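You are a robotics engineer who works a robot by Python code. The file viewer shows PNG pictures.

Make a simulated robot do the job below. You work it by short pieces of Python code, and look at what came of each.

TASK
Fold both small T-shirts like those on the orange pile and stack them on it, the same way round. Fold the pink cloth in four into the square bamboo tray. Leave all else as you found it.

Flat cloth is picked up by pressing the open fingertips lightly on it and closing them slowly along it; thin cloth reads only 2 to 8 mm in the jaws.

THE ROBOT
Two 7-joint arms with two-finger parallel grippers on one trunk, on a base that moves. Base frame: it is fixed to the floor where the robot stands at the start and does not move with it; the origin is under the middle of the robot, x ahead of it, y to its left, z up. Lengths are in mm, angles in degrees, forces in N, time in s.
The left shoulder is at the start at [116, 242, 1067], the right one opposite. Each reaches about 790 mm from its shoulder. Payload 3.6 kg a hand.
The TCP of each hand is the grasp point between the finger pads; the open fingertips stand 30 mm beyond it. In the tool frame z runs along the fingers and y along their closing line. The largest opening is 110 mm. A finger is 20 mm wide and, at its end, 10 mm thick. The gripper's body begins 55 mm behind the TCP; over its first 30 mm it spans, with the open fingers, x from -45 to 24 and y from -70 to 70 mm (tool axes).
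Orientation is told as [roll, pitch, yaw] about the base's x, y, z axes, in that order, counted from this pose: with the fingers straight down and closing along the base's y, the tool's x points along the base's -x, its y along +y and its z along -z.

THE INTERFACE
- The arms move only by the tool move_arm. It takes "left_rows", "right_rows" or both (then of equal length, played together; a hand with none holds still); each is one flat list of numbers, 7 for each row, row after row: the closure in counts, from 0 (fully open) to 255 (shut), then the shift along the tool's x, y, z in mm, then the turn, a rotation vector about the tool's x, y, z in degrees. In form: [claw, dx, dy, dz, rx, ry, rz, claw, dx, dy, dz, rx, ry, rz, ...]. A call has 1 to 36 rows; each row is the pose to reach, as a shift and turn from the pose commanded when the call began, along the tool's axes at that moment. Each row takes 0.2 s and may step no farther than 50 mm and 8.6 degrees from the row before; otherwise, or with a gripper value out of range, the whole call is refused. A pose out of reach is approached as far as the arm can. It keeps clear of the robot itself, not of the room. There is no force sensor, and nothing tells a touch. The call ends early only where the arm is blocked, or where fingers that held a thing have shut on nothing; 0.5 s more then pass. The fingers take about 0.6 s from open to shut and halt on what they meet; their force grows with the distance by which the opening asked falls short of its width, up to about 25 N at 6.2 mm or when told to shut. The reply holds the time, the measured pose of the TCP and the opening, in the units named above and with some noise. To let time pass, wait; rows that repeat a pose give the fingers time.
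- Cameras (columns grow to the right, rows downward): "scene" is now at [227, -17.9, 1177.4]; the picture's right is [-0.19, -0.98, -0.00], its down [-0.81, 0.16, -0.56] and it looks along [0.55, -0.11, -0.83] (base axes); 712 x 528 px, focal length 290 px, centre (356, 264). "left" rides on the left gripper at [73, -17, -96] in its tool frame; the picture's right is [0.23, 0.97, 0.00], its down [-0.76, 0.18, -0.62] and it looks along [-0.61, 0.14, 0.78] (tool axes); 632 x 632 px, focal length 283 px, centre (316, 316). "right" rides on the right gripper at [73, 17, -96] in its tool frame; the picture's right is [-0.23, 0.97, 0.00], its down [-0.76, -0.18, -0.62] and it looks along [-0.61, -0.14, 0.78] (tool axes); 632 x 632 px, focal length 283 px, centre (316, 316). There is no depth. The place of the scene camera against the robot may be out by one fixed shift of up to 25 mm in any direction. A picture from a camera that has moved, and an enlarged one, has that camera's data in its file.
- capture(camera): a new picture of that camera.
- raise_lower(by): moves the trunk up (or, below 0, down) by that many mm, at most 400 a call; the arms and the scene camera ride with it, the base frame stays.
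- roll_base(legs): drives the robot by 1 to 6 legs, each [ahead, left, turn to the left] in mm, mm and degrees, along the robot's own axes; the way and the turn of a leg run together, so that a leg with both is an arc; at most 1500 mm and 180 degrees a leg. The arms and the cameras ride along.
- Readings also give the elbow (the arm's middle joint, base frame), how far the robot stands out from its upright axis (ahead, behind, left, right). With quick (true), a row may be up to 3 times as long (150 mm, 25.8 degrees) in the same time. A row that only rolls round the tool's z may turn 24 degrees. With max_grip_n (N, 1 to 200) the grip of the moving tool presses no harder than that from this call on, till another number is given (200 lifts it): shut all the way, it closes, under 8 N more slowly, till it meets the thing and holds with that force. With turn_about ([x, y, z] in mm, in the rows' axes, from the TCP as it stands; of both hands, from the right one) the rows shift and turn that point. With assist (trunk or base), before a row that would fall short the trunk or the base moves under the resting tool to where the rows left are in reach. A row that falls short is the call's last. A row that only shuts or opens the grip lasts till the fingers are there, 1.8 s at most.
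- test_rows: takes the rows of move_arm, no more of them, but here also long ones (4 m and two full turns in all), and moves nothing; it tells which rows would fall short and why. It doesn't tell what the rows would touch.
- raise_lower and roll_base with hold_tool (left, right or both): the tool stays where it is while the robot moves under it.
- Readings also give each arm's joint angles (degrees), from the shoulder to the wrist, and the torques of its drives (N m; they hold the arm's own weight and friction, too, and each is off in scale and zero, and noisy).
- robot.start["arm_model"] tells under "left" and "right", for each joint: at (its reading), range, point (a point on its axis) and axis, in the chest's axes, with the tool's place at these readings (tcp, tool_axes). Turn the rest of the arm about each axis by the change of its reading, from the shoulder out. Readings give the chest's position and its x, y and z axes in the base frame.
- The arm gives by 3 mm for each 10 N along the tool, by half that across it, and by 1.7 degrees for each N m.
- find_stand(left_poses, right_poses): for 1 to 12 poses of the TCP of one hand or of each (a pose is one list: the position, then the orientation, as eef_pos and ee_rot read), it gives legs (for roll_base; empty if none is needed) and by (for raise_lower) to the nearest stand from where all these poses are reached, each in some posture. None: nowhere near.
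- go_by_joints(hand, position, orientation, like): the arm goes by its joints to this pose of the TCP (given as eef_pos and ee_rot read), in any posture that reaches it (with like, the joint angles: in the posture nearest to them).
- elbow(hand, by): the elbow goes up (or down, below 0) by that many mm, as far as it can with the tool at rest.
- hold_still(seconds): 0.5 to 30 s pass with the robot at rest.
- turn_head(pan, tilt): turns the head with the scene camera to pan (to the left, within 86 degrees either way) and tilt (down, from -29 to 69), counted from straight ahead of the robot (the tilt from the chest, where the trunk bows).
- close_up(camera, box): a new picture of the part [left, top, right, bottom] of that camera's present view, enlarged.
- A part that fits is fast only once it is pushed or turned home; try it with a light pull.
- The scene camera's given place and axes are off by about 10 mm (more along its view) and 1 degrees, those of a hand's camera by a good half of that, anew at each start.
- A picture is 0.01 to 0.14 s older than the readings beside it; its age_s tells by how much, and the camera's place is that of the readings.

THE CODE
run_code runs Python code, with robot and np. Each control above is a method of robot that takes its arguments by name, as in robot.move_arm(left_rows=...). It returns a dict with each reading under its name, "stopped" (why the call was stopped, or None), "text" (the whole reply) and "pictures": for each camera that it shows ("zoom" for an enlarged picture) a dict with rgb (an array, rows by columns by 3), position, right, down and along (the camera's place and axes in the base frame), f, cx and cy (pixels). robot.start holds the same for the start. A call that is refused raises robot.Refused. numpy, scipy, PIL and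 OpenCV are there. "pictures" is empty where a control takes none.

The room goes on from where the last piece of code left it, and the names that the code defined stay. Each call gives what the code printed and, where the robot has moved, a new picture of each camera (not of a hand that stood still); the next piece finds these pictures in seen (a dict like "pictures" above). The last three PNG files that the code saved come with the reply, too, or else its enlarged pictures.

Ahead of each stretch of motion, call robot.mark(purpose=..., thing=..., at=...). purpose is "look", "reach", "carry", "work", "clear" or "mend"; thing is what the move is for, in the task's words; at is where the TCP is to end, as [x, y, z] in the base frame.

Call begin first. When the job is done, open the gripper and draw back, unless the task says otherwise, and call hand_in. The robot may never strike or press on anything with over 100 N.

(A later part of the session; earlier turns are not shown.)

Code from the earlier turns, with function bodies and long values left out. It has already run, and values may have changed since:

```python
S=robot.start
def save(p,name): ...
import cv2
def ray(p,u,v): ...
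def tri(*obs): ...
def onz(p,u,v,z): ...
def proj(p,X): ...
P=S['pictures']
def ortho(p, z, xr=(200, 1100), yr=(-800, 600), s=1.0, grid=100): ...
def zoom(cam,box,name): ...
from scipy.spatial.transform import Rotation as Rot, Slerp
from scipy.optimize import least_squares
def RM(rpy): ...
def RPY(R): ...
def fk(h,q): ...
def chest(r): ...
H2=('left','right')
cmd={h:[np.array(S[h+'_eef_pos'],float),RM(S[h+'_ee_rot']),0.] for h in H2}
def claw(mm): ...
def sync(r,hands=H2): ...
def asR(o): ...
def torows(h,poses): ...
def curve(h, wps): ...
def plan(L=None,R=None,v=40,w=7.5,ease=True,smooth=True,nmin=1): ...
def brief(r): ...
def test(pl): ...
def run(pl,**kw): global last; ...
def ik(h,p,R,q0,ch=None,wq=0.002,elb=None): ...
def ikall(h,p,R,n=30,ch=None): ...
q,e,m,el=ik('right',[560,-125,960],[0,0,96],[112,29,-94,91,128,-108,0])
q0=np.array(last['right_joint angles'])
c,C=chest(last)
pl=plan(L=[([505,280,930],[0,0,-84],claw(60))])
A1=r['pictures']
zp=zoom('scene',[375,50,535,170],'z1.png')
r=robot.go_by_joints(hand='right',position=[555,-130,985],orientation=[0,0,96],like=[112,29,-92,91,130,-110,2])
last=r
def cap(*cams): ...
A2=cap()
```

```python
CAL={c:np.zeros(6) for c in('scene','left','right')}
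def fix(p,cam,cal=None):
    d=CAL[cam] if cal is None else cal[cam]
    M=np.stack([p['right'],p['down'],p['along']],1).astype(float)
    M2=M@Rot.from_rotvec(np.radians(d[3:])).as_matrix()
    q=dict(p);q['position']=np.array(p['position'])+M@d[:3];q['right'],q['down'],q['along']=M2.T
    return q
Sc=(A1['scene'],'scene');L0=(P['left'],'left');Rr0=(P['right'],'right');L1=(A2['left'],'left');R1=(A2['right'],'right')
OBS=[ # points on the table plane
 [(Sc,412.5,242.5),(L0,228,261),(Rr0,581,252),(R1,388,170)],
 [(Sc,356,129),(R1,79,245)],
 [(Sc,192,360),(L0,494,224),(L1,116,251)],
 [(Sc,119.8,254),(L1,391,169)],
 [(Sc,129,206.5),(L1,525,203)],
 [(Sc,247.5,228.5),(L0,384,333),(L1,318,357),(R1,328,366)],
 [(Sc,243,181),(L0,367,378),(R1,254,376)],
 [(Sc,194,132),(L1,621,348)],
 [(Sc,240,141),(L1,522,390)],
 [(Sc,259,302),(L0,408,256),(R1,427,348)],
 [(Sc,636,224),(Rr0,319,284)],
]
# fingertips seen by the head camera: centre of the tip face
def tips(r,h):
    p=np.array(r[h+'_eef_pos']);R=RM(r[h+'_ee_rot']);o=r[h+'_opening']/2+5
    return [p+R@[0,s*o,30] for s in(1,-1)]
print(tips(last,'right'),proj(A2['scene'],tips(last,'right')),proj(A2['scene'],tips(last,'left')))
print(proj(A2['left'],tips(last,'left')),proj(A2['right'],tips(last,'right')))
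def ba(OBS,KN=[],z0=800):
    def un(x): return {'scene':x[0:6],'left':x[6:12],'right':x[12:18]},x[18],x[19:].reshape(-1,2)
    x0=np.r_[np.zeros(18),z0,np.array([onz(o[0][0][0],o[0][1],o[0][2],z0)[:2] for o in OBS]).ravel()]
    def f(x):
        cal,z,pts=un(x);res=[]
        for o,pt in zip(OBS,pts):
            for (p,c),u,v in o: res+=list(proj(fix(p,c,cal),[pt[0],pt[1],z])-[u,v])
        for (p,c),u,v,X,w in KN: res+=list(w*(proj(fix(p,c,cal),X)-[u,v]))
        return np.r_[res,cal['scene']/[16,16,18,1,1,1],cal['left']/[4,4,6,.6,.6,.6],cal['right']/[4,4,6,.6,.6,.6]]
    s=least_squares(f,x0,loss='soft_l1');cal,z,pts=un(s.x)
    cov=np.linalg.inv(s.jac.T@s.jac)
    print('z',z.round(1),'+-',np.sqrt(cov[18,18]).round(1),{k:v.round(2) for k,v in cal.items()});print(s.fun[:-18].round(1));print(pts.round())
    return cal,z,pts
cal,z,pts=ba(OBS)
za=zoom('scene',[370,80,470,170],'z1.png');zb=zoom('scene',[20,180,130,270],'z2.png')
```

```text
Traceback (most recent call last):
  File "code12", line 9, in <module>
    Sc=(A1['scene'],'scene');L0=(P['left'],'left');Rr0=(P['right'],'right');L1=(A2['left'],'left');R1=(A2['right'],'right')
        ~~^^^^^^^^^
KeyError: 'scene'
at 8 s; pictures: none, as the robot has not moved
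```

```python
Sc=(A2['scene'],'scene');L0=(P['left'],'left');Rr0=(P['right'],'right');L1=(A2['left'],'left');R1=(A2['right'],'right')
OBS=[
 [(Sc,412.5,242.5),(L0,228,261),(Rr0,581,252),(R1,388,170)],
 [(Sc,356,129),(R1,79,245)],
 [(Sc,192,360),(L0,494,224),(L1,116,251)],
 [(Sc,119.8,254),(L1,391,169)],
 [(Sc,129,206.5),(L1,525,203)],
 [(Sc,247.5,228.5),(L0,384,333),(L1,318,357),(R1,328,366)],
 [(Sc,243,181),(L0,367,378),(R1,254,376)],
 [(Sc,194,132),(L1,621,348)],
 [(Sc,240,141),(L1,522,390)],
 [(Sc,259,302),(L0,408,256),(R1,427,348)],
 [(Sc,636,224),(Rr0,319,284)],
]
def tips(r,h):
    p=np.array(r[h+'_eef_pos']);R=RM(r[h+'_ee_rot']);o=r[h+'_opening']/2+5
    return np.array([p+R@[0,s*o,30] for s in(1,-1)])
print(tips(last,'right'),proj(A2['scene'],tips(last,'right')),proj(A2['scene'],tips(last,'left')))
print(proj(A2['left'],tips(last,'left')),proj(A2['right'],tips(last,'right')))
def ba(OBS,KN=[],z0=800):
    def un(x): return {'scene':x[0:6],'left':x[6:12],'right':x[12:18]},x[18],x[19:].reshape(-1,2)
    x0=np.r_[np.zeros(18),z0,np.array([onz(o[0][0][0],o[0][1],o[0][2],z0)[:2] for o in OBS]).ravel()]
    def f(x):
        cal,z,pts=un(x);res=[]
        for o,pt in zip(OBS,pts):
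            for (p,c),u,v in o: res+=list(proj(fix(p,c,cal),[pt[0],pt[1],z])-[u,v])
        for (p,c),u,v,X,w in KN: res+=list(w*(proj(fix(p,c,cal),X)-[u,v]))
        return np.r_[res,cal['scene']/[16,16,18,1,1,1],cal['left']/[4,4,6,.6,.6,.6],cal['right']/[4,4,6,.6,.6,.6]]
    s=least_squares(f,x0,loss='soft_l1');cal,z,pts=un(s.x)
    cov=np.linalg.inv(s.jac.T@s.jac)
    print('z',z.round(1),'+-',np.sqrt(cov[18,18]).round(1),{k:v.round(2) for k,v in cal.items()});print(s.fun[:-18].round(1));print(pts.round())
    return cal,z,pts
cal,z,pts=ba(OBS)
za=zoom('scene',[370,80,490,170],'z1.png');zb=zoom('scene',[10,180,130,270],'z2.png')
```

```text
[[ 495.98547804 -136.10679261  954.39591319]
 [ 615.08470036 -123.16957789  954.60500066]] [[411.09469621 170.63997616]
 [377.61480477 118.22762639]] [[ 77.84651302 224.4727967 ]
 [ 63.92606985 267.52656373]]
[[381.97969413 287.5604401 ]
 [250.24598528 260.74189815]] [[436.78186079 252.65942672]
 [207.32201725 298.95197096]]
z 798.9 +- 4.7 {'scene': array([-5.34, 11.01,  4.72, -0.79, -1.69, -1.09]), 'left': array([ 0.91,  0.56,  6.29, -0.04, -0.15, -1.04]), 'right': array([-1.87,  0.65, -4.5 , -0.4 ,  0.58, -0.9 ])}
[ 0.2 -0.7  0.2 -0.6  0.2 -0.4 -0.3 -0.1 -0.2 -0.6  0.2 -0.2 -1.9  0.3 -0.6  0.1 -0.1  0.5  0.  -0.3 -0.1 -0.1  0.   0.2  0.   0.   0.4  0.1 -0.  -0.1  1.1
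 -0.2  1.2 -0.2  0.3  0.7 -0.1  0.3 -0.1  0.6  1.4  0.7  0.2 -0.2 -1.6 -1.4 -0.4  0.3  0.9  0.3  0.2 -0.1 -0.4  0.7 -0.4  0.1 -0.4 -0.1]
[[ 490. -140.]
 [ 817. -100.]
 [ 354.  185.]
 [ 544.  321.]
 [ 651.  335.]
 [ 563.  123.]
 [ 682.  137.]
 [ 864.  251.]
 [ 821.  155.]
 [ 421.  100.]
 [ 464. -511.]]
at 8 s; pictures: z1.png, z2.png
```

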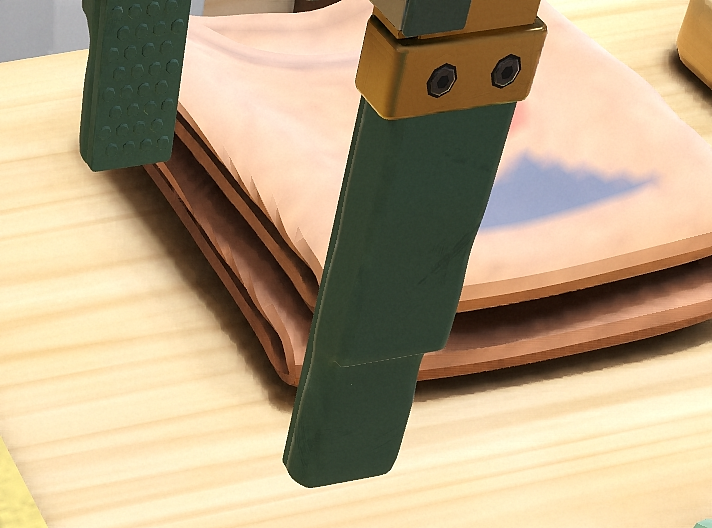

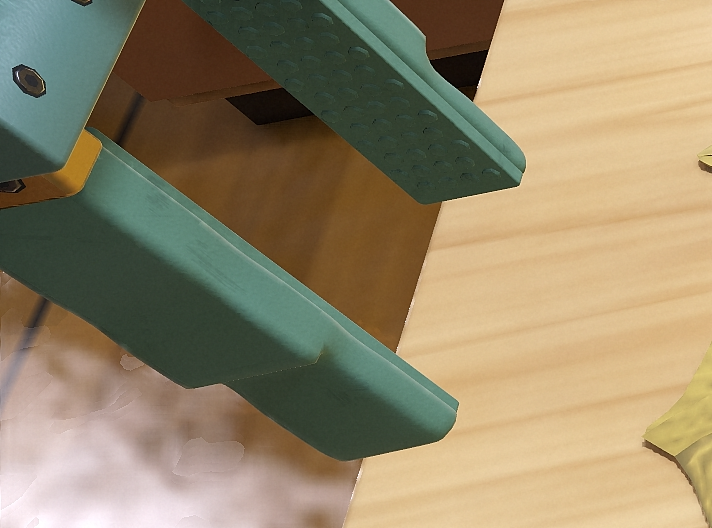

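```python
def tp(r,h,v): return np.array(r[h+'_eef_pos'])+RM(r[h+'_ee_rot'])@np.array(v,float)
def crop(p,u,v,r=30,k=8,marks=[]):
    im=cv2.getRectSubPix(p['rgb'],(2*r,2*r),(u-.5,v-.5));im=cv2.resize(im,None,fx=k,fy=k,interpolation=cv2.INTER_CUBIC)
    for a,b in marks: cv2.circle(im,(int((a-u+r)*k),int((b-v+r)*k)),3,(255,0,0),-1)
    return im
ims=[]
for h in H2:
    o=last[h+'_opening']/2
    for s in(1,-1):
        m=proj(A2[h],[tp(last,h,[10,s*o,30]),tp(last,h,[-10,s*o,30]),tp(last,h,[10,s*(o+10),30])]);print(h,s,m.round(1).tolist())
        ims.append(crop(A2[h],round(m[0][0]),round(m[0][1]),30,6,m))
save(np.vstack([np.hstack(ims[:2]),np.hstack(ims[2:])]),'z1.png')
```

```text
left 1 [[380.0, 269.3], [366.6, 300.9], [398.5, 273.3]]
left -1 [[262.7, 244.3], [258.3, 279.8], [241.3, 239.8]]
right 1 [[426.2, 235.4], [425.9, 272.6], [448.8, 230.7]]
right -1 [[207.3, 281.7], [223.8, 311.6], [189.7, 285.4]]
at 8 s; pictures: z1.png
```

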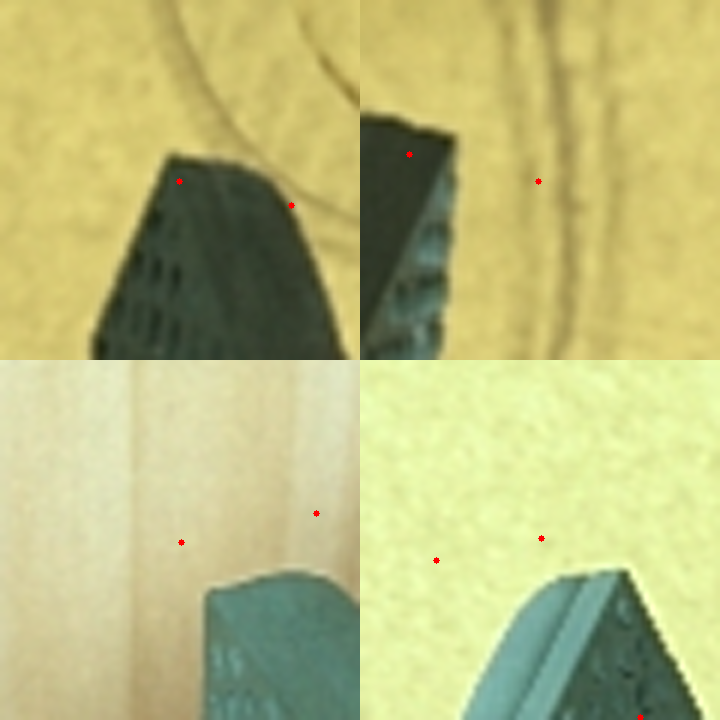

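```python
oL=last['left_opening']/2
KN=[(L1,378.3,264.8,tp(last,'left',[10,oL,30]),.7),(L1,249.2,236.5,tp(last,'left',[10,-oL,30]),.7),
    (L0,428,276,tp(S,'left',[10,55,30]),.7),(L0,190,223,tp(S,'left',[10,-55,30]),.7),
    (R1,430.3,243.7,tp(last,'right',[10,55,30]),.7),(R1,221.5,287,tp(last,'right',[10,-55,30]),.7),
    (Sc,391.9,108.1,tp(last,'right',[0,-55,30]),.4),(Sc,428.1,161.1,tp(last,'right',[0,64,30]),.4),
    (Sc,89.6,212.9,tp(last,'left',[0,oL,30]),.4),(Sc,76.6,256,tp(last,'left',[0,-oL-9,30]),.4)]
cal,z,pts=ba(OBS,KN);CAL.update(cal);ZT=z-2
sc=fix(A2['scene'],'scene');zz=fix(zp,'scene')
save(ortho(sc,z,xr=(250,1050),yr=(-780,420),s=1),'o_scene.png')
rr=fix(A2['right'],'right')
for nm,a,b in(('top near-left',(222,357),(55,72)),('low near-left',(197,410),(88,88))):
    print(nm,tri((zz,*a),(rr,*b)))
for zt_ in(830,840,850):
    print(zt_,[onz(zz,u,v,zt_)[:2].round().tolist() for u,v in((222,357),(558,293),(370,114),(65,160),(108,143),(279,114))])
```

```text
z 798.3 +- 1.4 {'scene': array([-8.82,  6.41,  5.48, -1.15, -1.19, -0.81]), 'left': array([ 5.69,  1.19, 11.1 , -0.13, -0.76, -0.67]), 'right': array([-5.68, -4.13, -5.99, -0.9 ,  0.56, -0.36])}
[ 0.1 -0.8 -2.3 -0.4  0.  -0.5 -0.1  0.8  0.2 -1.1  0.2  0.  -1.8  0.2 -0.4 -0.6  0.3  0.4  0.3 -0.  -0.  -0.1  0.1  0.6  0.1  0.1 -0.1  0.3 -0.2 -0.2  2.3
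  0.2  2.1 -0.5 -0.   0.1 -0.6  0.7  0.5  0.3  0.8  1.3  0.3 -0.  -2.2 -0.7 -0.4  0.5  0.3  0.4 -0.1 -0.3 -0.6  0.5 -0.6  0.5 -0.5  0.1 -0.4 -1.5  0.3 -1.8
 -0.1  1.6  0.3  1.5  0.5  0.  -1.8 -1.   0.9 -0.8  0.4 -0.5  0.5 -0.1  0.4 -0.4]
[[ 492. -142.]
 [ 818. -105.]
 [ 358.  185.]
 [ 548.  319.]
 [ 653.  331.]
 [ 566.  122.]
 [ 686.  134.]
 [ 862.  245.]
 [ 819.  151.]
 [ 425.  100.]
 [ 463. -515.]]
top near-left (array([ 728.4, -231.9,  829.6]), [5.0, 5.0])
low near-left (array([ 725.7, -223.2,  806.1]), [4.5, 4.5])
830 [[733.0, -229.0], [754.0, -399.0], [936.0, -374.0], [918.0, -199.0], [932.0, -226.0], [946.0, -326.0]]
840 [[718.0, -222.0], [738.0, -388.0], [915.0, -364.0], [898.0, -193.0], [911.0, -219.0], [924.0, -316.0]]
850 [[703.0, -216.0], [723.0, -376.0], [894.0, -353.0], [878.0, -188.0], [890.0, -213.0], [903.0, -307.0]]
at 8 s; pictures: o_scene.png
```

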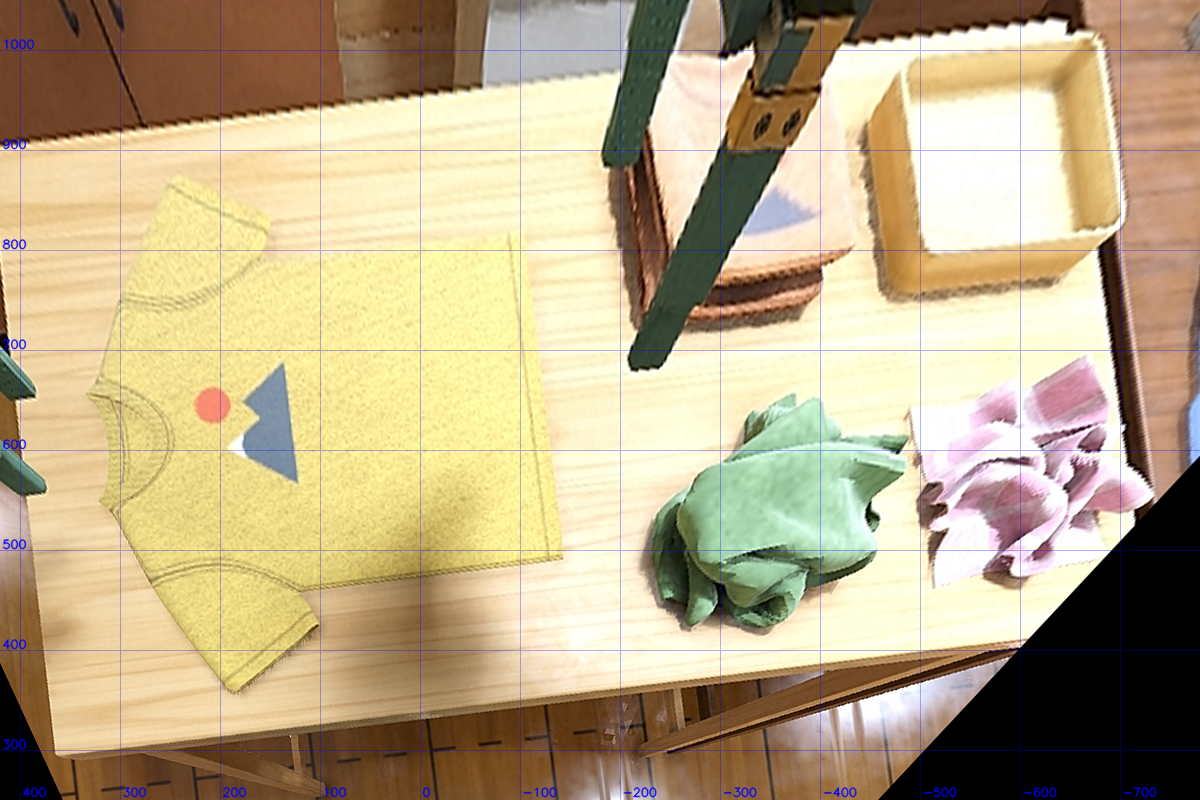

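```python
def fcap(*cams): return {c:fix(p,c) for c,p in cap(*cams).items()}
def jac(h,r):
    q=np.array(r[h+'_joint angles']);c,C=chest(r);p0,R0_,_=fk(h,q);J=np.zeros((6,7))
    for i in range(7):
        d=q.copy();d[i]+=.01;p,R,_=fk(h,d);J[:3,i]=C@(p-p0)/1000/np.radians(.01);J[3:,i]=C@Rot.from_matrix(R@R0_.T).as_rotvec()/np.radians(.01)
    return J
def dF(h,r,rb):
    J=jac(h,r);dt=np.array(r[h+'_joint torques'])-rb[h+'_joint torques']
    return -np.linalg.lstsq(J[:3].T,dt,rcond=None)[0].round(1)
gL=np.array([518,271.]);gR=np.array([566,-122.])
robot.mark(purpose='reach',thing='yellow T-shirt',at=[518,271,827])
pl=plan(L=[([*gL,880],[0,0,-83],claw(52)),([*gL,840],None,None)],R=[([*gR,880],[0,0,97],claw(52)),([*gR,840],None,None)],v=35)
rb=run(pl)
B=fcap()
for h in H2:
    print(h,rb[h+'_joint torques'])
    im=B[h]['rgb'].copy()
    for s in(1,-1):
        for x in(10,-10):
            for y in (0,10):
                X=tp(rb,h,[x,s*(rb[h+'_opening']/2+y),30]);X[2]=798
                cv2.circle(im,tuple(int(round(a)) for a in proj(B[h],X)),2,(255,0,0),-1)
    save(cv2.resize(im[130:380,130:500],None,fx=2,fy=2),f'z_{h}.png')
```

```text
t=9.8 | left [518.0, 271.7, 840.3] [-0.2, 0.0, -83.3] open 52.1 err [0.  0.7 0.3]| right [565.1, -123.2, 840.7] [0.3, 0.4, 96.8] open 54.0 err [-0.9 -1.2  0.7] 
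left [13.28, 2.55, 7.68, 1.31, 0.09, -0.18, 0.05]
right [16.0, 0.64, 7.52, 0.76, -0.02, -0.01, -0.02]
at 10 s; pictures: scene, right, left, z_left.png, z_right.png
```

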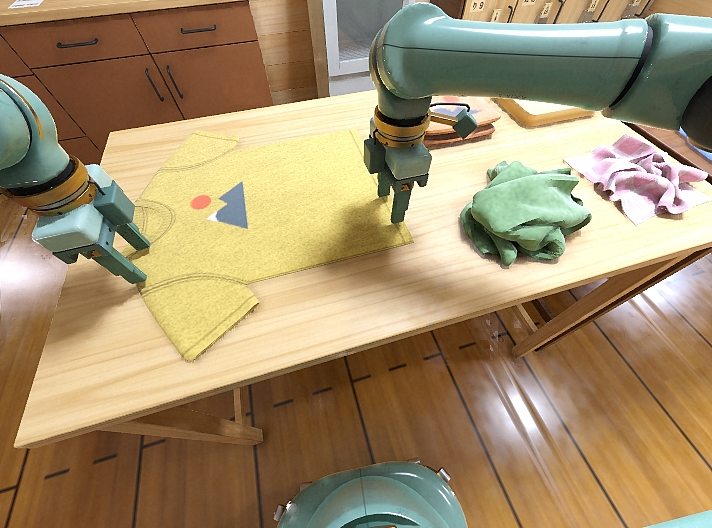

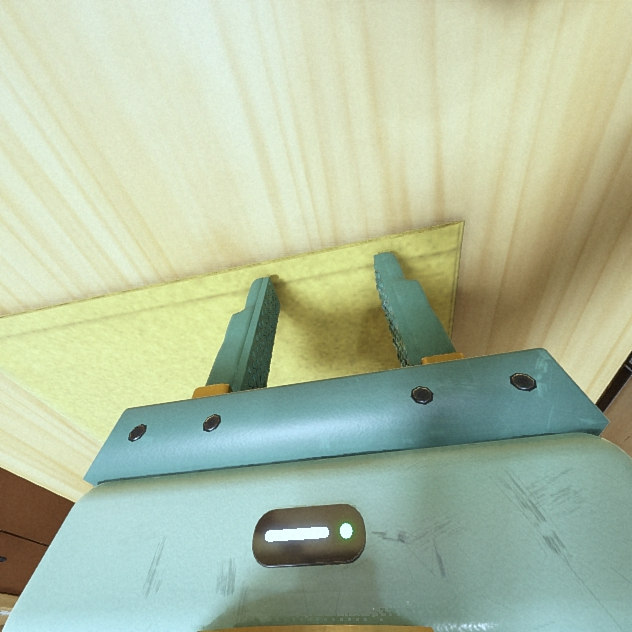

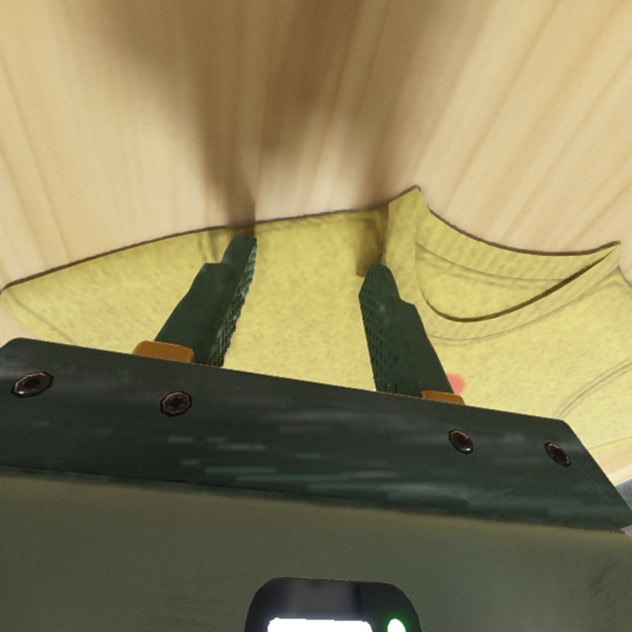

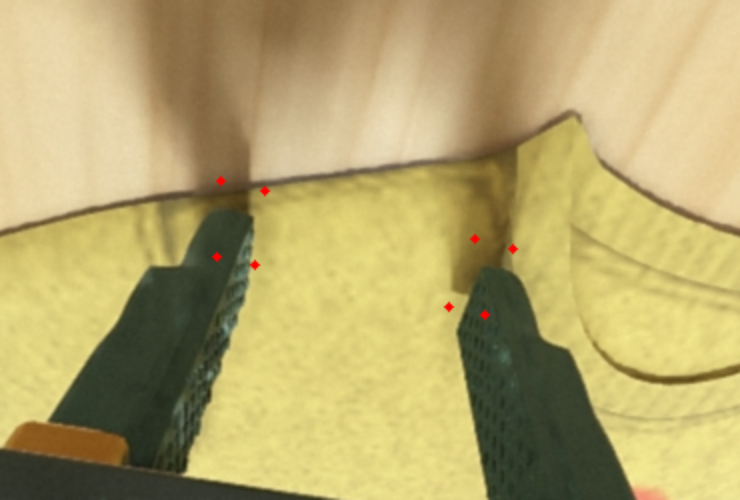

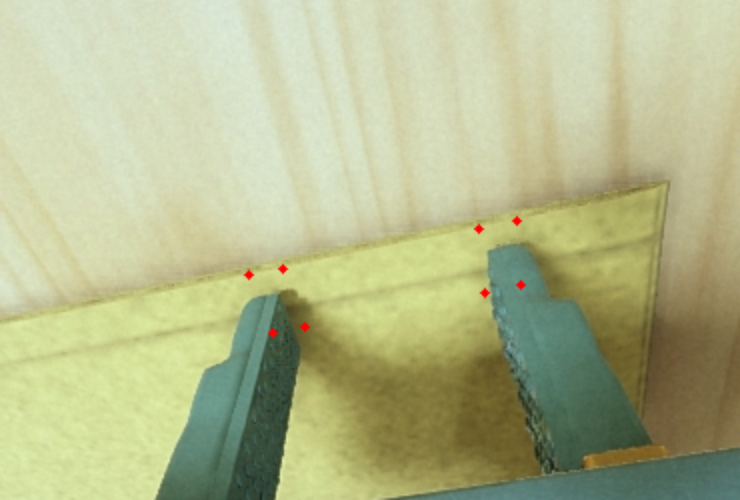

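```python
pl=plan(L=[([*gL,826],None,None)],R=[([*gR,826],None,None)],nmin=3,ease=False)
r=run(pl)
for h in H2: print(h,r[h+'_joint torques'],dF(h,r,rb))
```

```text
t=10.9 | left [517.7, 271.3, 829.8] [0.1, -0.1, -83.3] open 52.1 err [-0.3  0.3  3.8]| right [565.6, -122.3, 831.8] [-0.1, 0.5, 96.8] open 51.3 err [-0.4 -0.3  5.8] 
left [10.35, 2.55, 5.54, 1.34, 0.22, -0.12, 0.02] [1.7 0.  6.1]
right [11.31, -0.81, 3.49, 0.42, 0.33, 0.16, 0.03] [-1.5 -2.8 12.4]
at 11 s; pictures: scene, right, left
```

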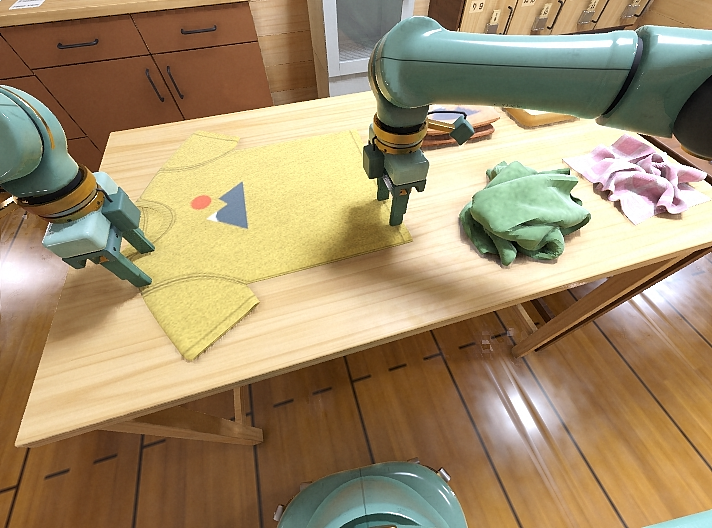

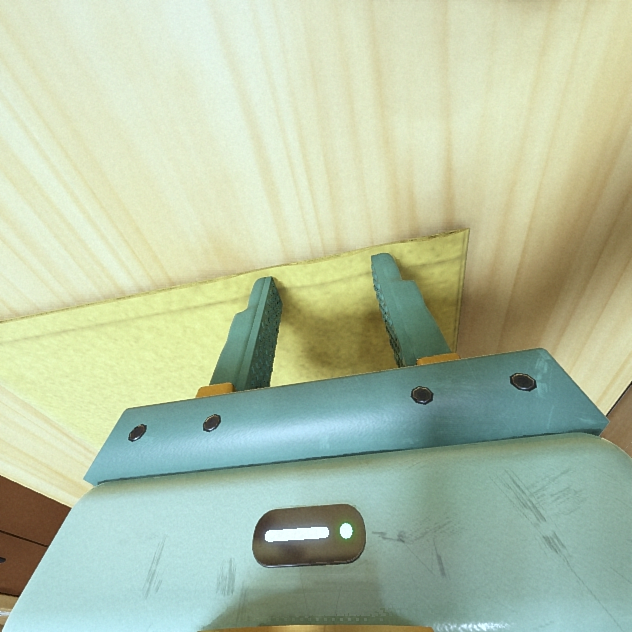

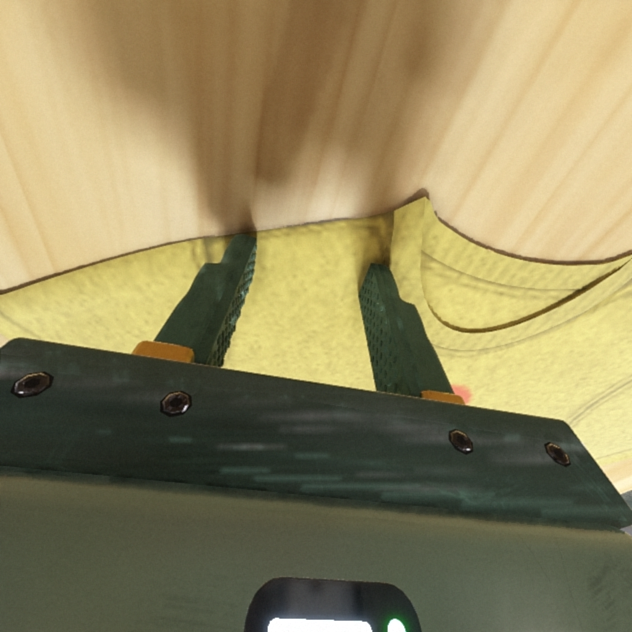

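```python
def shut(hands,n=8,dz={}):
    kw={}
    for h in hands:
        kw['L' if h=='left' else 'R']=[(cmd[h][0]+[0,0,dz.get(h,0)],None,255)]
    pl=plan(**kw,nmin=n,ease=False)
    for h in pl: pl[h]+= [pl[h][-1]]*1
    return run(pl)
r=shut(H2,8,{'left':.5,'right':2.5})
```

```text
t=19.6 | left [517.8, 271.7, 830.0] [0.0, -0.2, -82.8] open 6.1 err [-0.2  0.7  3.5]| right [565.2, -122.3, 832.0] [-0.1, 0.2, 97.1] open 3.4 err [-0.8 -0.3  3.5]
at 20 s; pictures: scene, right, left
```

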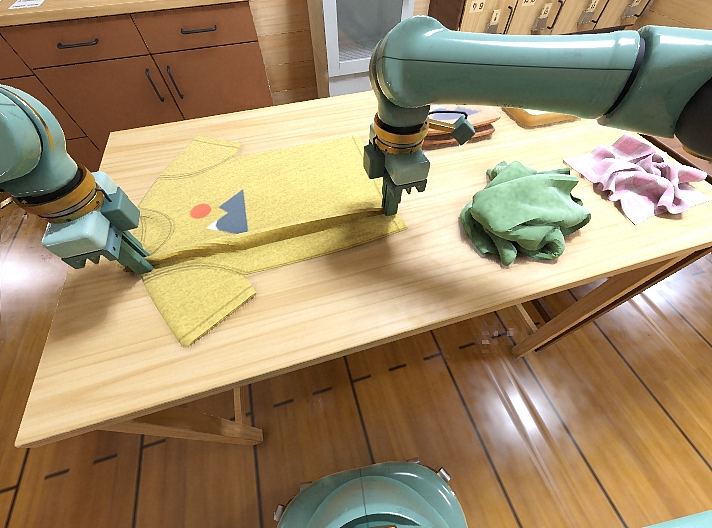

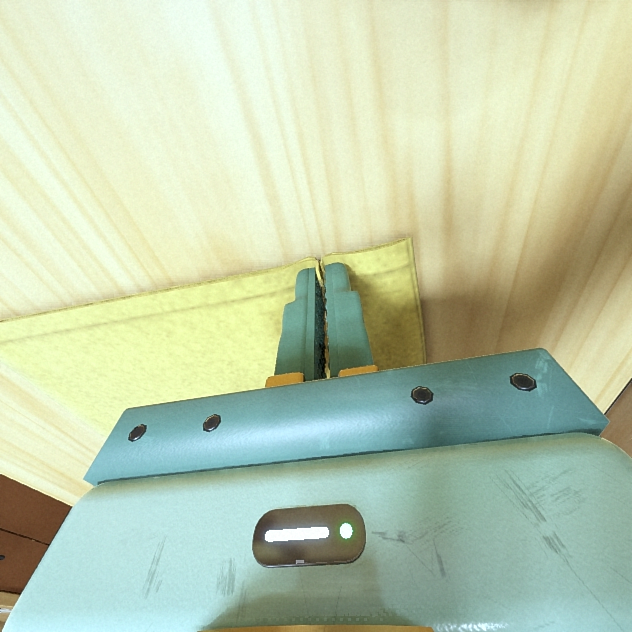

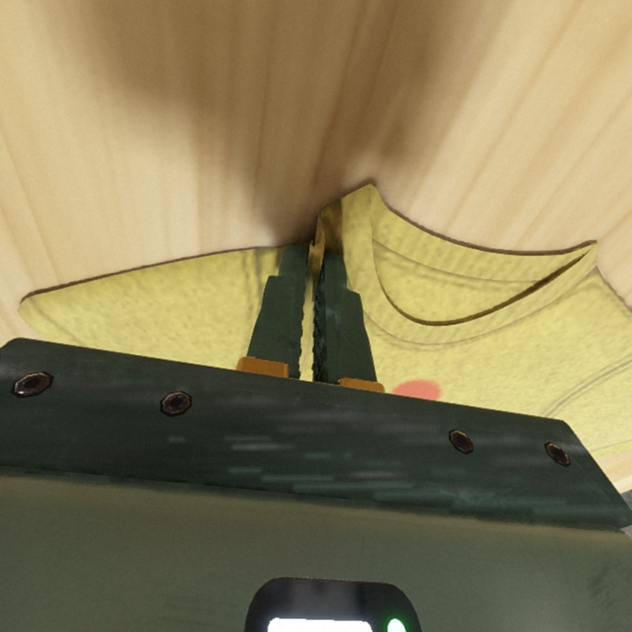

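```python
zoom('right',[270,215,380,325],'z1.png');zoom('left',[260,190,370,300],'z2.png')
```

```text
at 20 s; pictures: z1.png, z2.png
```

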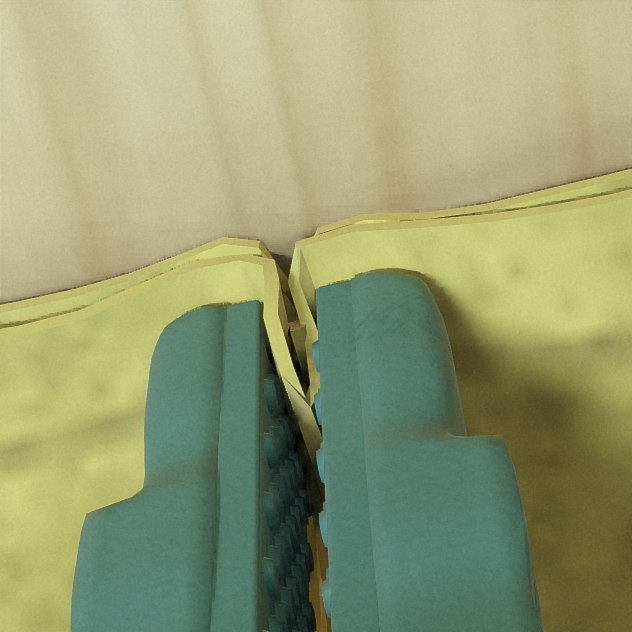

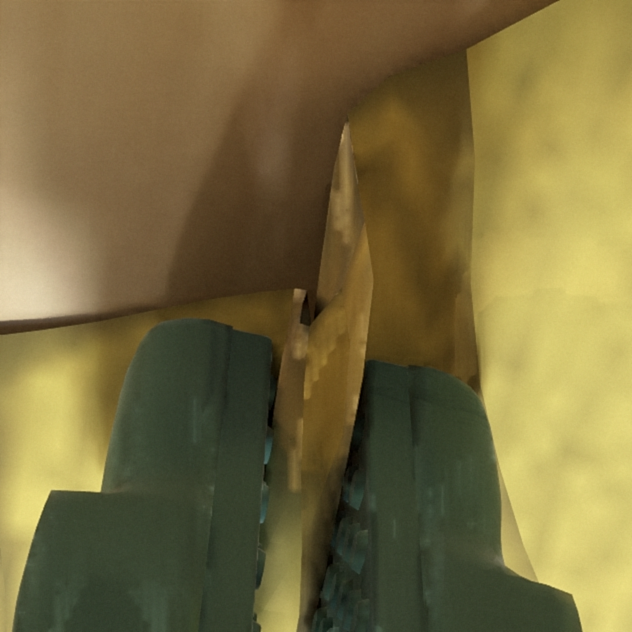

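```python
ex=np.array([np.cos(np.radians(6.9)),np.sin(np.radians(6.9)),0]);ey=np.array([-ex[1],ex[0],0]);ez=np.array([0,0,1.])
def P3(g,a=0,z=830,b=0): return np.array([g[0],g[1],0.])+a*ex+b*ey+z*ez
robot.mark(purpose='work',thing='yellow T-shirt',at=P3(gL,-165,1165).round().tolist())
pl=plan(L=[(P3(gL,-10,950),None,255),(P3(gL,-90,1090),None,255),(P3(gL,-165,1165),None,255)],
        R=[(P3(gR,-10,950),None,255),(P3(gR,-90,1090),None,255),(P3(gR,-165,1165),None,255)],v=30)
t=test(pl)
if 'every row' in t['text']: r=run(pl);print(r['left_joint angles'],r['right_joint angles'])
```

```text
left hand would fall short: row 11, 12, 13, 14, 15 (row 11: joint 1, 5 at its end (1 is at the shoulder); short by 18.0 mm and 0.0 degrees; another posture of the arm reaches the last pose; with assist the robot looks for a place from which the rows are in reach)
right hand would fall short: row 11, 12, 13, 14, 15 (row 11: joint 5 at its end (1 is at the shoulder); short by 4.0 mm and 0.0 degrees; another posture of the arm reaches the last pose; with assist the robot looks for a place from which the rows are in reach)
at 20 s; pictures: scene
```

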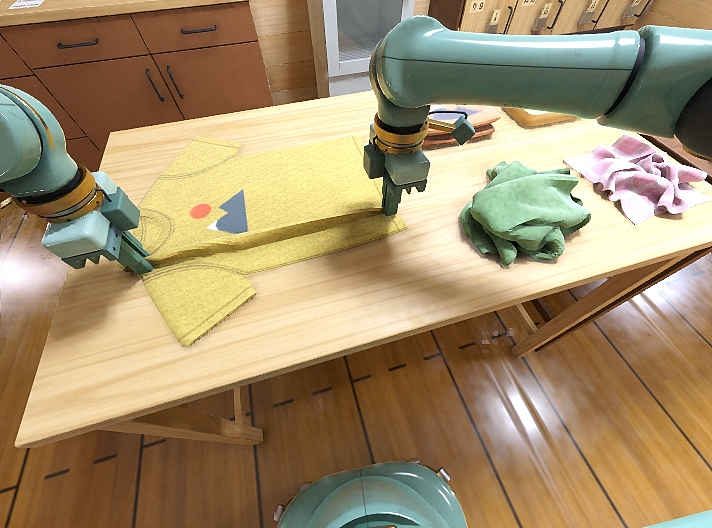

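```python
def rot(ax,deg): return Rot.from_rotvec(np.array(ax,float)*np.radians(deg)).as_matrix()
OL=RM([0,0,-83.1]);OR=RM([0,0,96.9])
def short(pl):
    kw={}
    for h,ps in pl.items():
        if len(ps)>36: ps=[ps[int(round(i))] for i in np.linspace(0,len(ps)-1,36)]
        kw[h+'_rows']=torows(h,ps)
    t=robot.test_rows(**kw)['text'];return ' / '.join(l.split('; with assist')[0] for l in t.split('\n'))
for pit in(0,-20,-40,-55):
  for inw in(0,20,40):
    def o(f,h): return rot(ey,pit*f)@rot(ex,-inw*f*(1 if h=='L' else -1))@(OL if h=='L' else OR)
    pl=plan(L=[(P3(gL,-10,950),o(.2,'L'),255),(P3(gL,-90,1090),o(.7,'L'),255),(P3(gL,-160,1165),o(1,'L'),255)],
        R=[(P3(gR,-10,950),o(.2,'R'),255),(P3(gR,-90,1090),o(.7,'R'),255),(P3(gR,-160,1165),o(1,'R'),255)],v=30)
    print(pit,inw,o(1,'L')[:,2].round(2),short(pl))
```

```text
0 0 [ 0.  0. -1.] left hand would fall short: row 10, 11, 12, 13, 14 (row 10: joint 1, 5 at its end (1 is at the shoulder); short by 9.0 mm and 0.0 degrees; another posture of the arm reaches the last pose / right hand would fall short: row 11, 12, 13, 14 (row 11: joint 5 at its end (1 is at the shoulder); short by 22.0 mm and 0.0 degrees; another posture of the arm reaches the last pose
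0 20 [ 0.04 -0.34 -0.94] left hand would fall short: row 10, 11, 12, 13, 14 (row 10: joint 5 at its end (1 is at the shoulder); short by 5.0 mm and 0.0 degrees; another posture of the arm reaches the last pose / right hand would fall short: row 12, 13, 14 (row 12: joint 5 at its end (1 is at the shoulder); short by 31.0 mm and 2.0 degrees; another posture of the arm reaches the last pose
0 40 [ 0.08 -0.64 -0.77] left hand would fall short: row 11, 12, 13, 14 (row 11: joint 5 at its end (1 is at the shoulder); short by 27.0 mm and 3.0 degrees; another posture of the arm reaches the last pose / right hand would fall short: row 13, 14 (row 13: joint 5 at its end (1 is at the shoulder); short by 21.0 mm and 2.0 degrees; another posture of the arm reaches the last pose
-20 0 [ 0.34  0.04 -0.94] left hand would fall short: row 13, 14 (row 13: joint 1, 5 at its end (1 is at the shoulder); short by 21.0 mm and 1.0 degrees; another posture of the arm reaches the last pose
-20 20 [ 0.36 -0.3  -0.88] left hand would fall short: row 14 (row 14: joint 1, 5 at its end (1 is at the shoulder); short by 10.0 mm and 0.0 degrees; another posture of the arm reaches the last pose
-20 40 [ 0.34 -0.61 -0.72] every row is in reach
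-40 0 [ 0.64  0.08 -0.77] every row is in reach
-40 20 [ 0.64 -0.27 -0.72] every row is in reach
-40 40 [ 0.57 -0.58 -0.59] every row is in reach
-55 0 [ 0.81  0.1  -0.57] left hand would fall short: row 12, 13, 14 (row 12: joint 4 at its end (1 is at the shoulder); short by 10.0 mm and 2.0 degrees; the last pose is in reach with the trunk moved by -50.0 mm
-55 20 [ 0.81 -0.25 -0.54] left hand would fall short: row 12, 13, 14 (row 12: joint 4 at its end (1 is at the shoulder); short by 7.0 mm and 1.0 degrees; the last pose is in reach with the trunk moved by -50.0 mm
-55 40 [ 0.7  -0.56 -0.44] every row is in reach
at 20 s; pictures: scene
```

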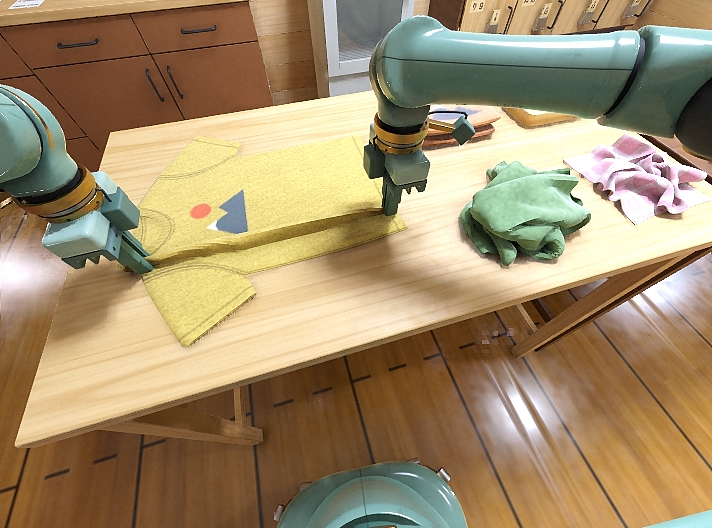

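```python
def o(p,h): return rot(ey,p)@(OL if h=='L' else OR)
pl=plan(L=[(P3(gL,-10,950),o(-8,'L'),255),(P3(gL,-95,1090),o(-27,'L'),255),(P3(gL,-172,1165),o(-38,'L'),255)],
        R=[(P3(gR,-10,950),o(-8,'R'),255),(P3(gR,-95,1090),o(-27,'R'),255),(P3(gR,-172,1165),o(-38,'R'),255)],v=28)
t=short(pl);print(t)
if 'every row' in t: r=run(pl);print(r['left_joint angles'],r['right_joint angles'])
```

```text
every row is in reach
t=23.4 | left [346.7, 250.8, 1165.7] [38.1, -0.1, -83.1] open 3.8 err [-0.5  0.5  0.7]| right [394.4, -141.1, 1166.1] [-37.8, 0.3, 96.8] open 3.4 err [-0.8  1.6  1.1] 
[161.3, 62.6, -79.5, 137.6, 163.6, -133.2, 42.7] [153.9, 43.8, -80.8, 129.6, 144.9, -114.9, 30.1]
at 23 s; pictures: scene, right, left
```

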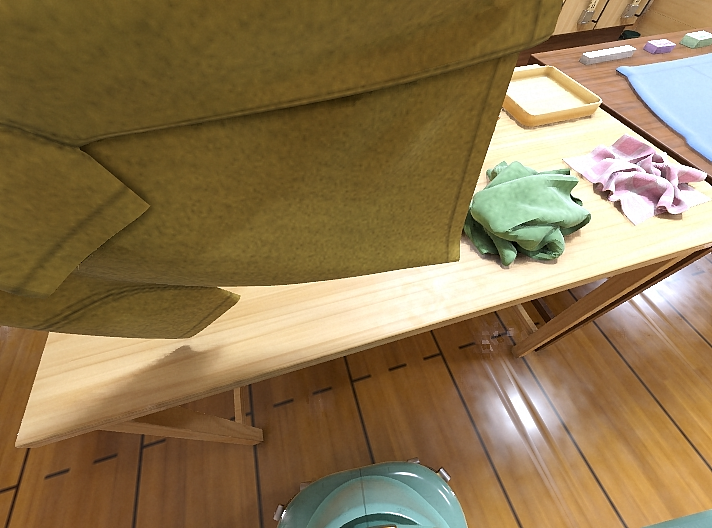

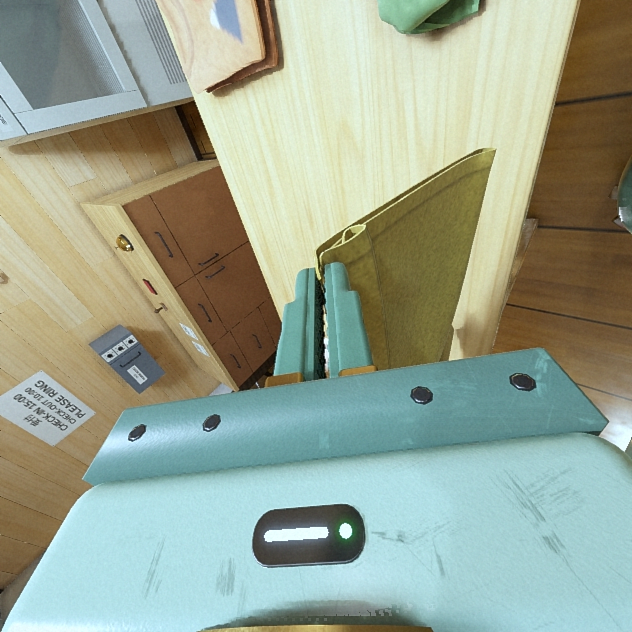

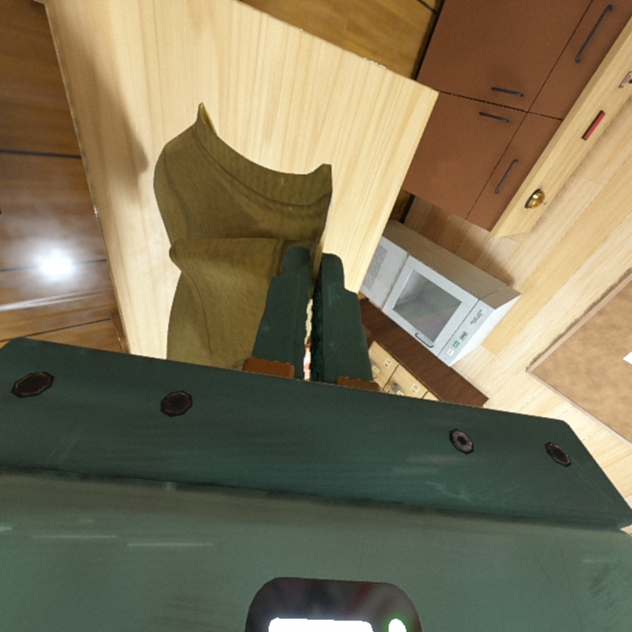

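```python
def tipwp(g,a,z,R,c=255,b=0): return (P3(g,a,z,b)-30*R[:,2],R,c)
path=[(-120,1098,-36),(0,975,-30),(110,860,-22),(160,818,-17),(178,810,-15)]
pl=plan(L=[tipwp(gL,a,z,o(p,'L')) for a,z,p in path],R=[tipwp(gR,a,z,o(p,'R')) for a,z,p in path],v=26)
t=short(pl);print(t,len(pl['left']),pl['right'][-1][0])
robot.mark(purpose='work',thing='yellow T-shirt',at=pl['left'][-1][0].round().tolist())
if 'every row' in t: r=run(pl);print(r['left_joint angles'],r['right_joint angles'])
```

```text
every row is in reach 20 [ 735.00247165 -101.54845374  838.97777479]
t=30.0 | left [686.4, 292.0, 839.5] [15.3, 0.0, -83.3] open 3.8 err [-0.6  0.5  0.5]| right [734.3, -103.2, 839.0] [-15.1, 0.4, 96.7] open 3.4 err [-0.7 -1.7  0. ] 
[95.4, 38.2, -80.7, 70.3, 99.8, -93.4, -22.9] [98.8, 5.0, -83.3, 38.1, 100.3, -89.5, -36.5]
at 30 s; pictures: scene, right, left
```

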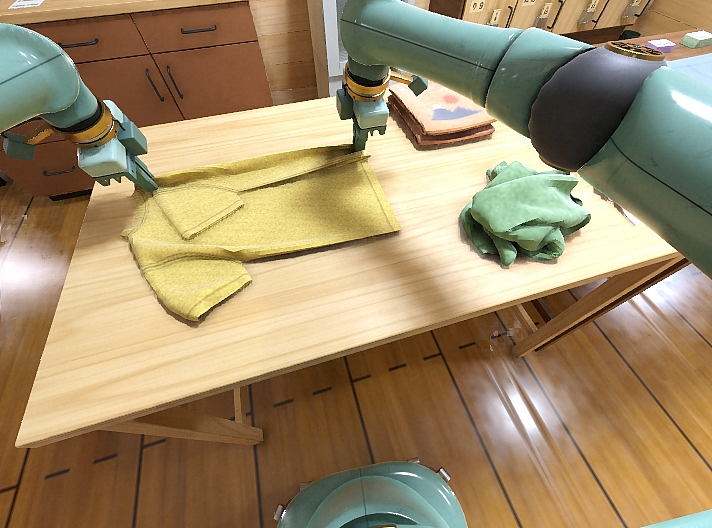

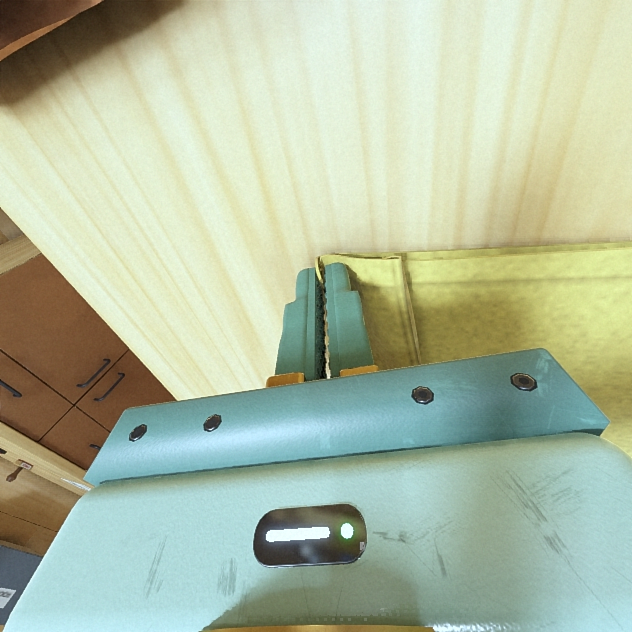

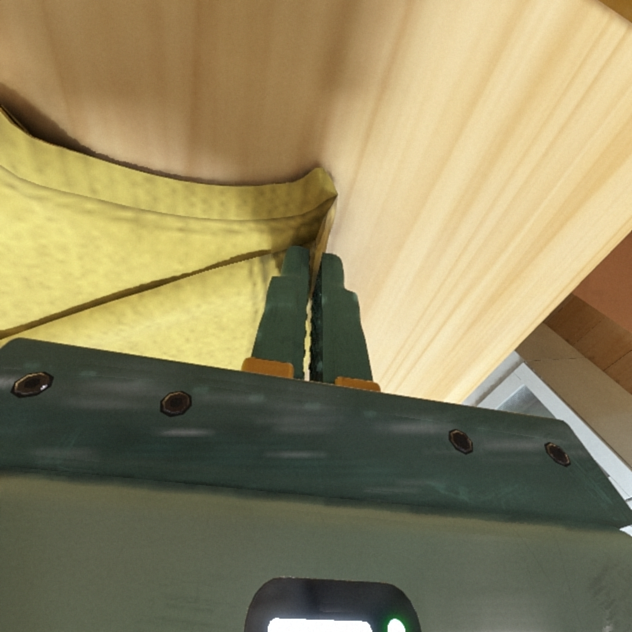

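```python
ZT=798
z=fix(zoom('scene',[100,125,420,345],'z1.png'),'scene');zoom('scene',[115,225,275,335],'z2.png')
save(ortho(z,801,xr=(300,850),yr=(-200,400),s=1.5,grid=50),'o.png')
```

```text
at 30 s; pictures: z1.png, z2.png, o.png
```

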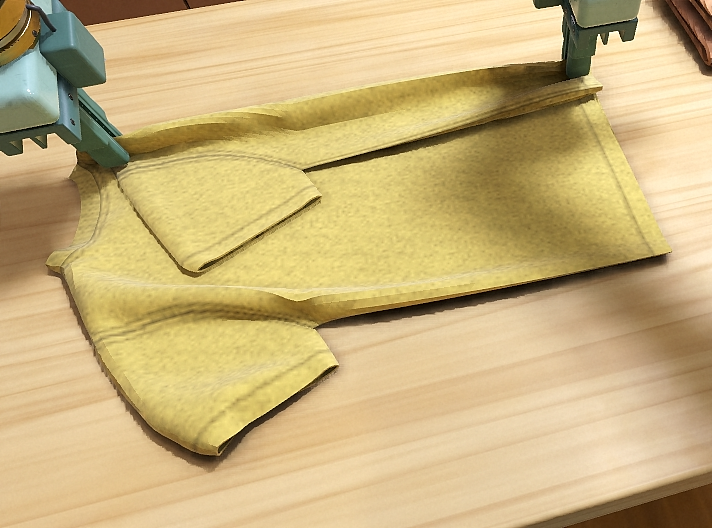

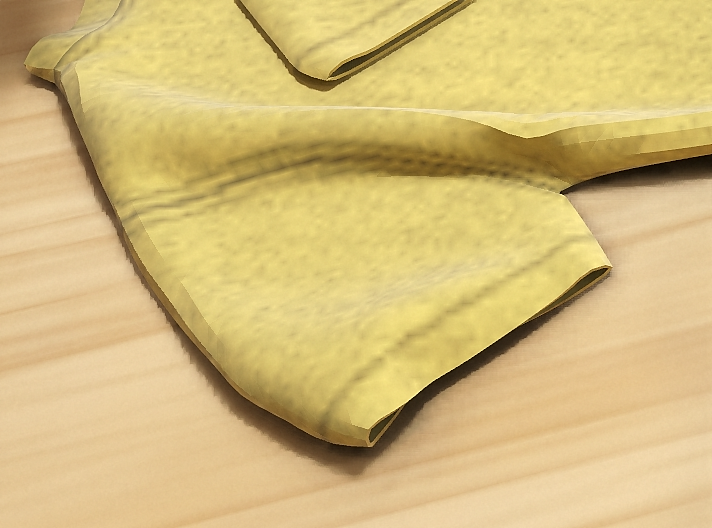

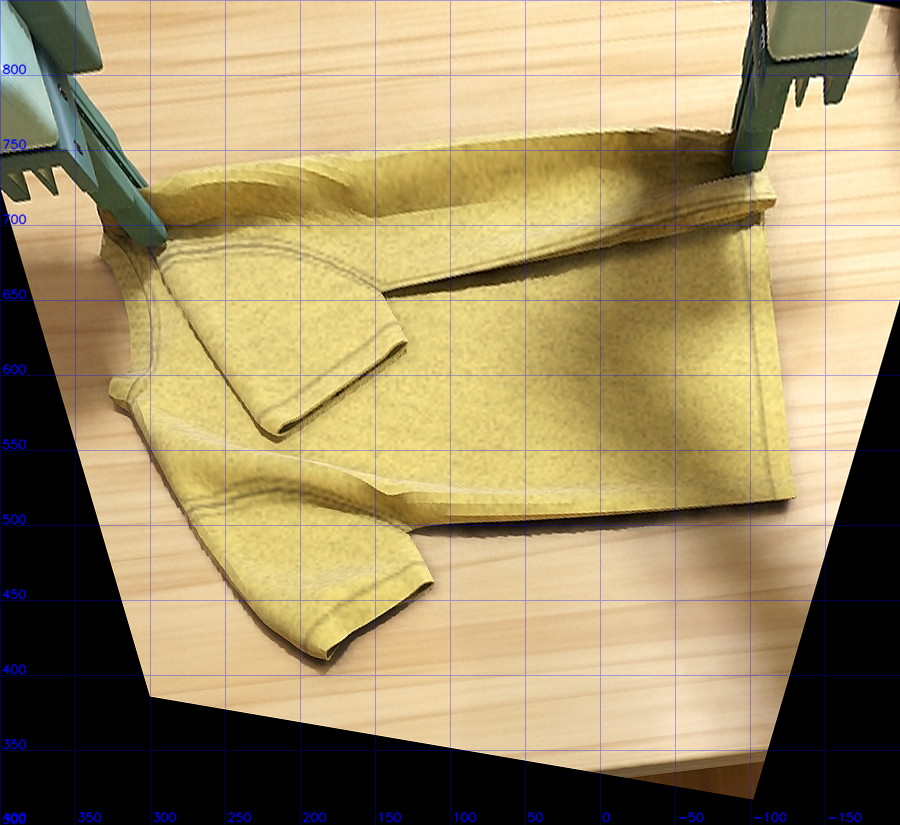

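```python
pl=plan(L=[tipwp(gL,195,808,o(-19,'L'))],R=[tipwp(gR,193,809,o(-19,'R'))],nmin=3,ease=False)
for h in H2:
    p,R,c=pl[h][-1]
    pl[h]+=[(p,R,claw(32))]+[(p-d*R[:,2],R,claw(36)) for d in (10,30,55,80)]
t=short(pl);print(t)
robot.mark(purpose='clear',thing='yellow T-shirt',at=pl['left'][-1][0].round().tolist())
if 'every row' in t:
    r=run(pl)
    z=fix(zoom('scene',[100,115,420,345],'z1.png'),'scene')
    save(ortho(z,801,xr=(300,850),yr=(-200,400),s=1.5,grid=50),'o.png')
```

```text
every row is in reach
t=32.4 | left [675.9, 290.5, 912.6] [18.9, 0.1, -83.0] open 35.7 err [-0.1  0.4  0.6]| right [721.6, -104.3, 913.2] [-19.1, 0.2, 96.6] open 35.7 err [-0.4 -1.2  0.2]
at 32 s; pictures: scene, right, left, z1.png, o.png
```

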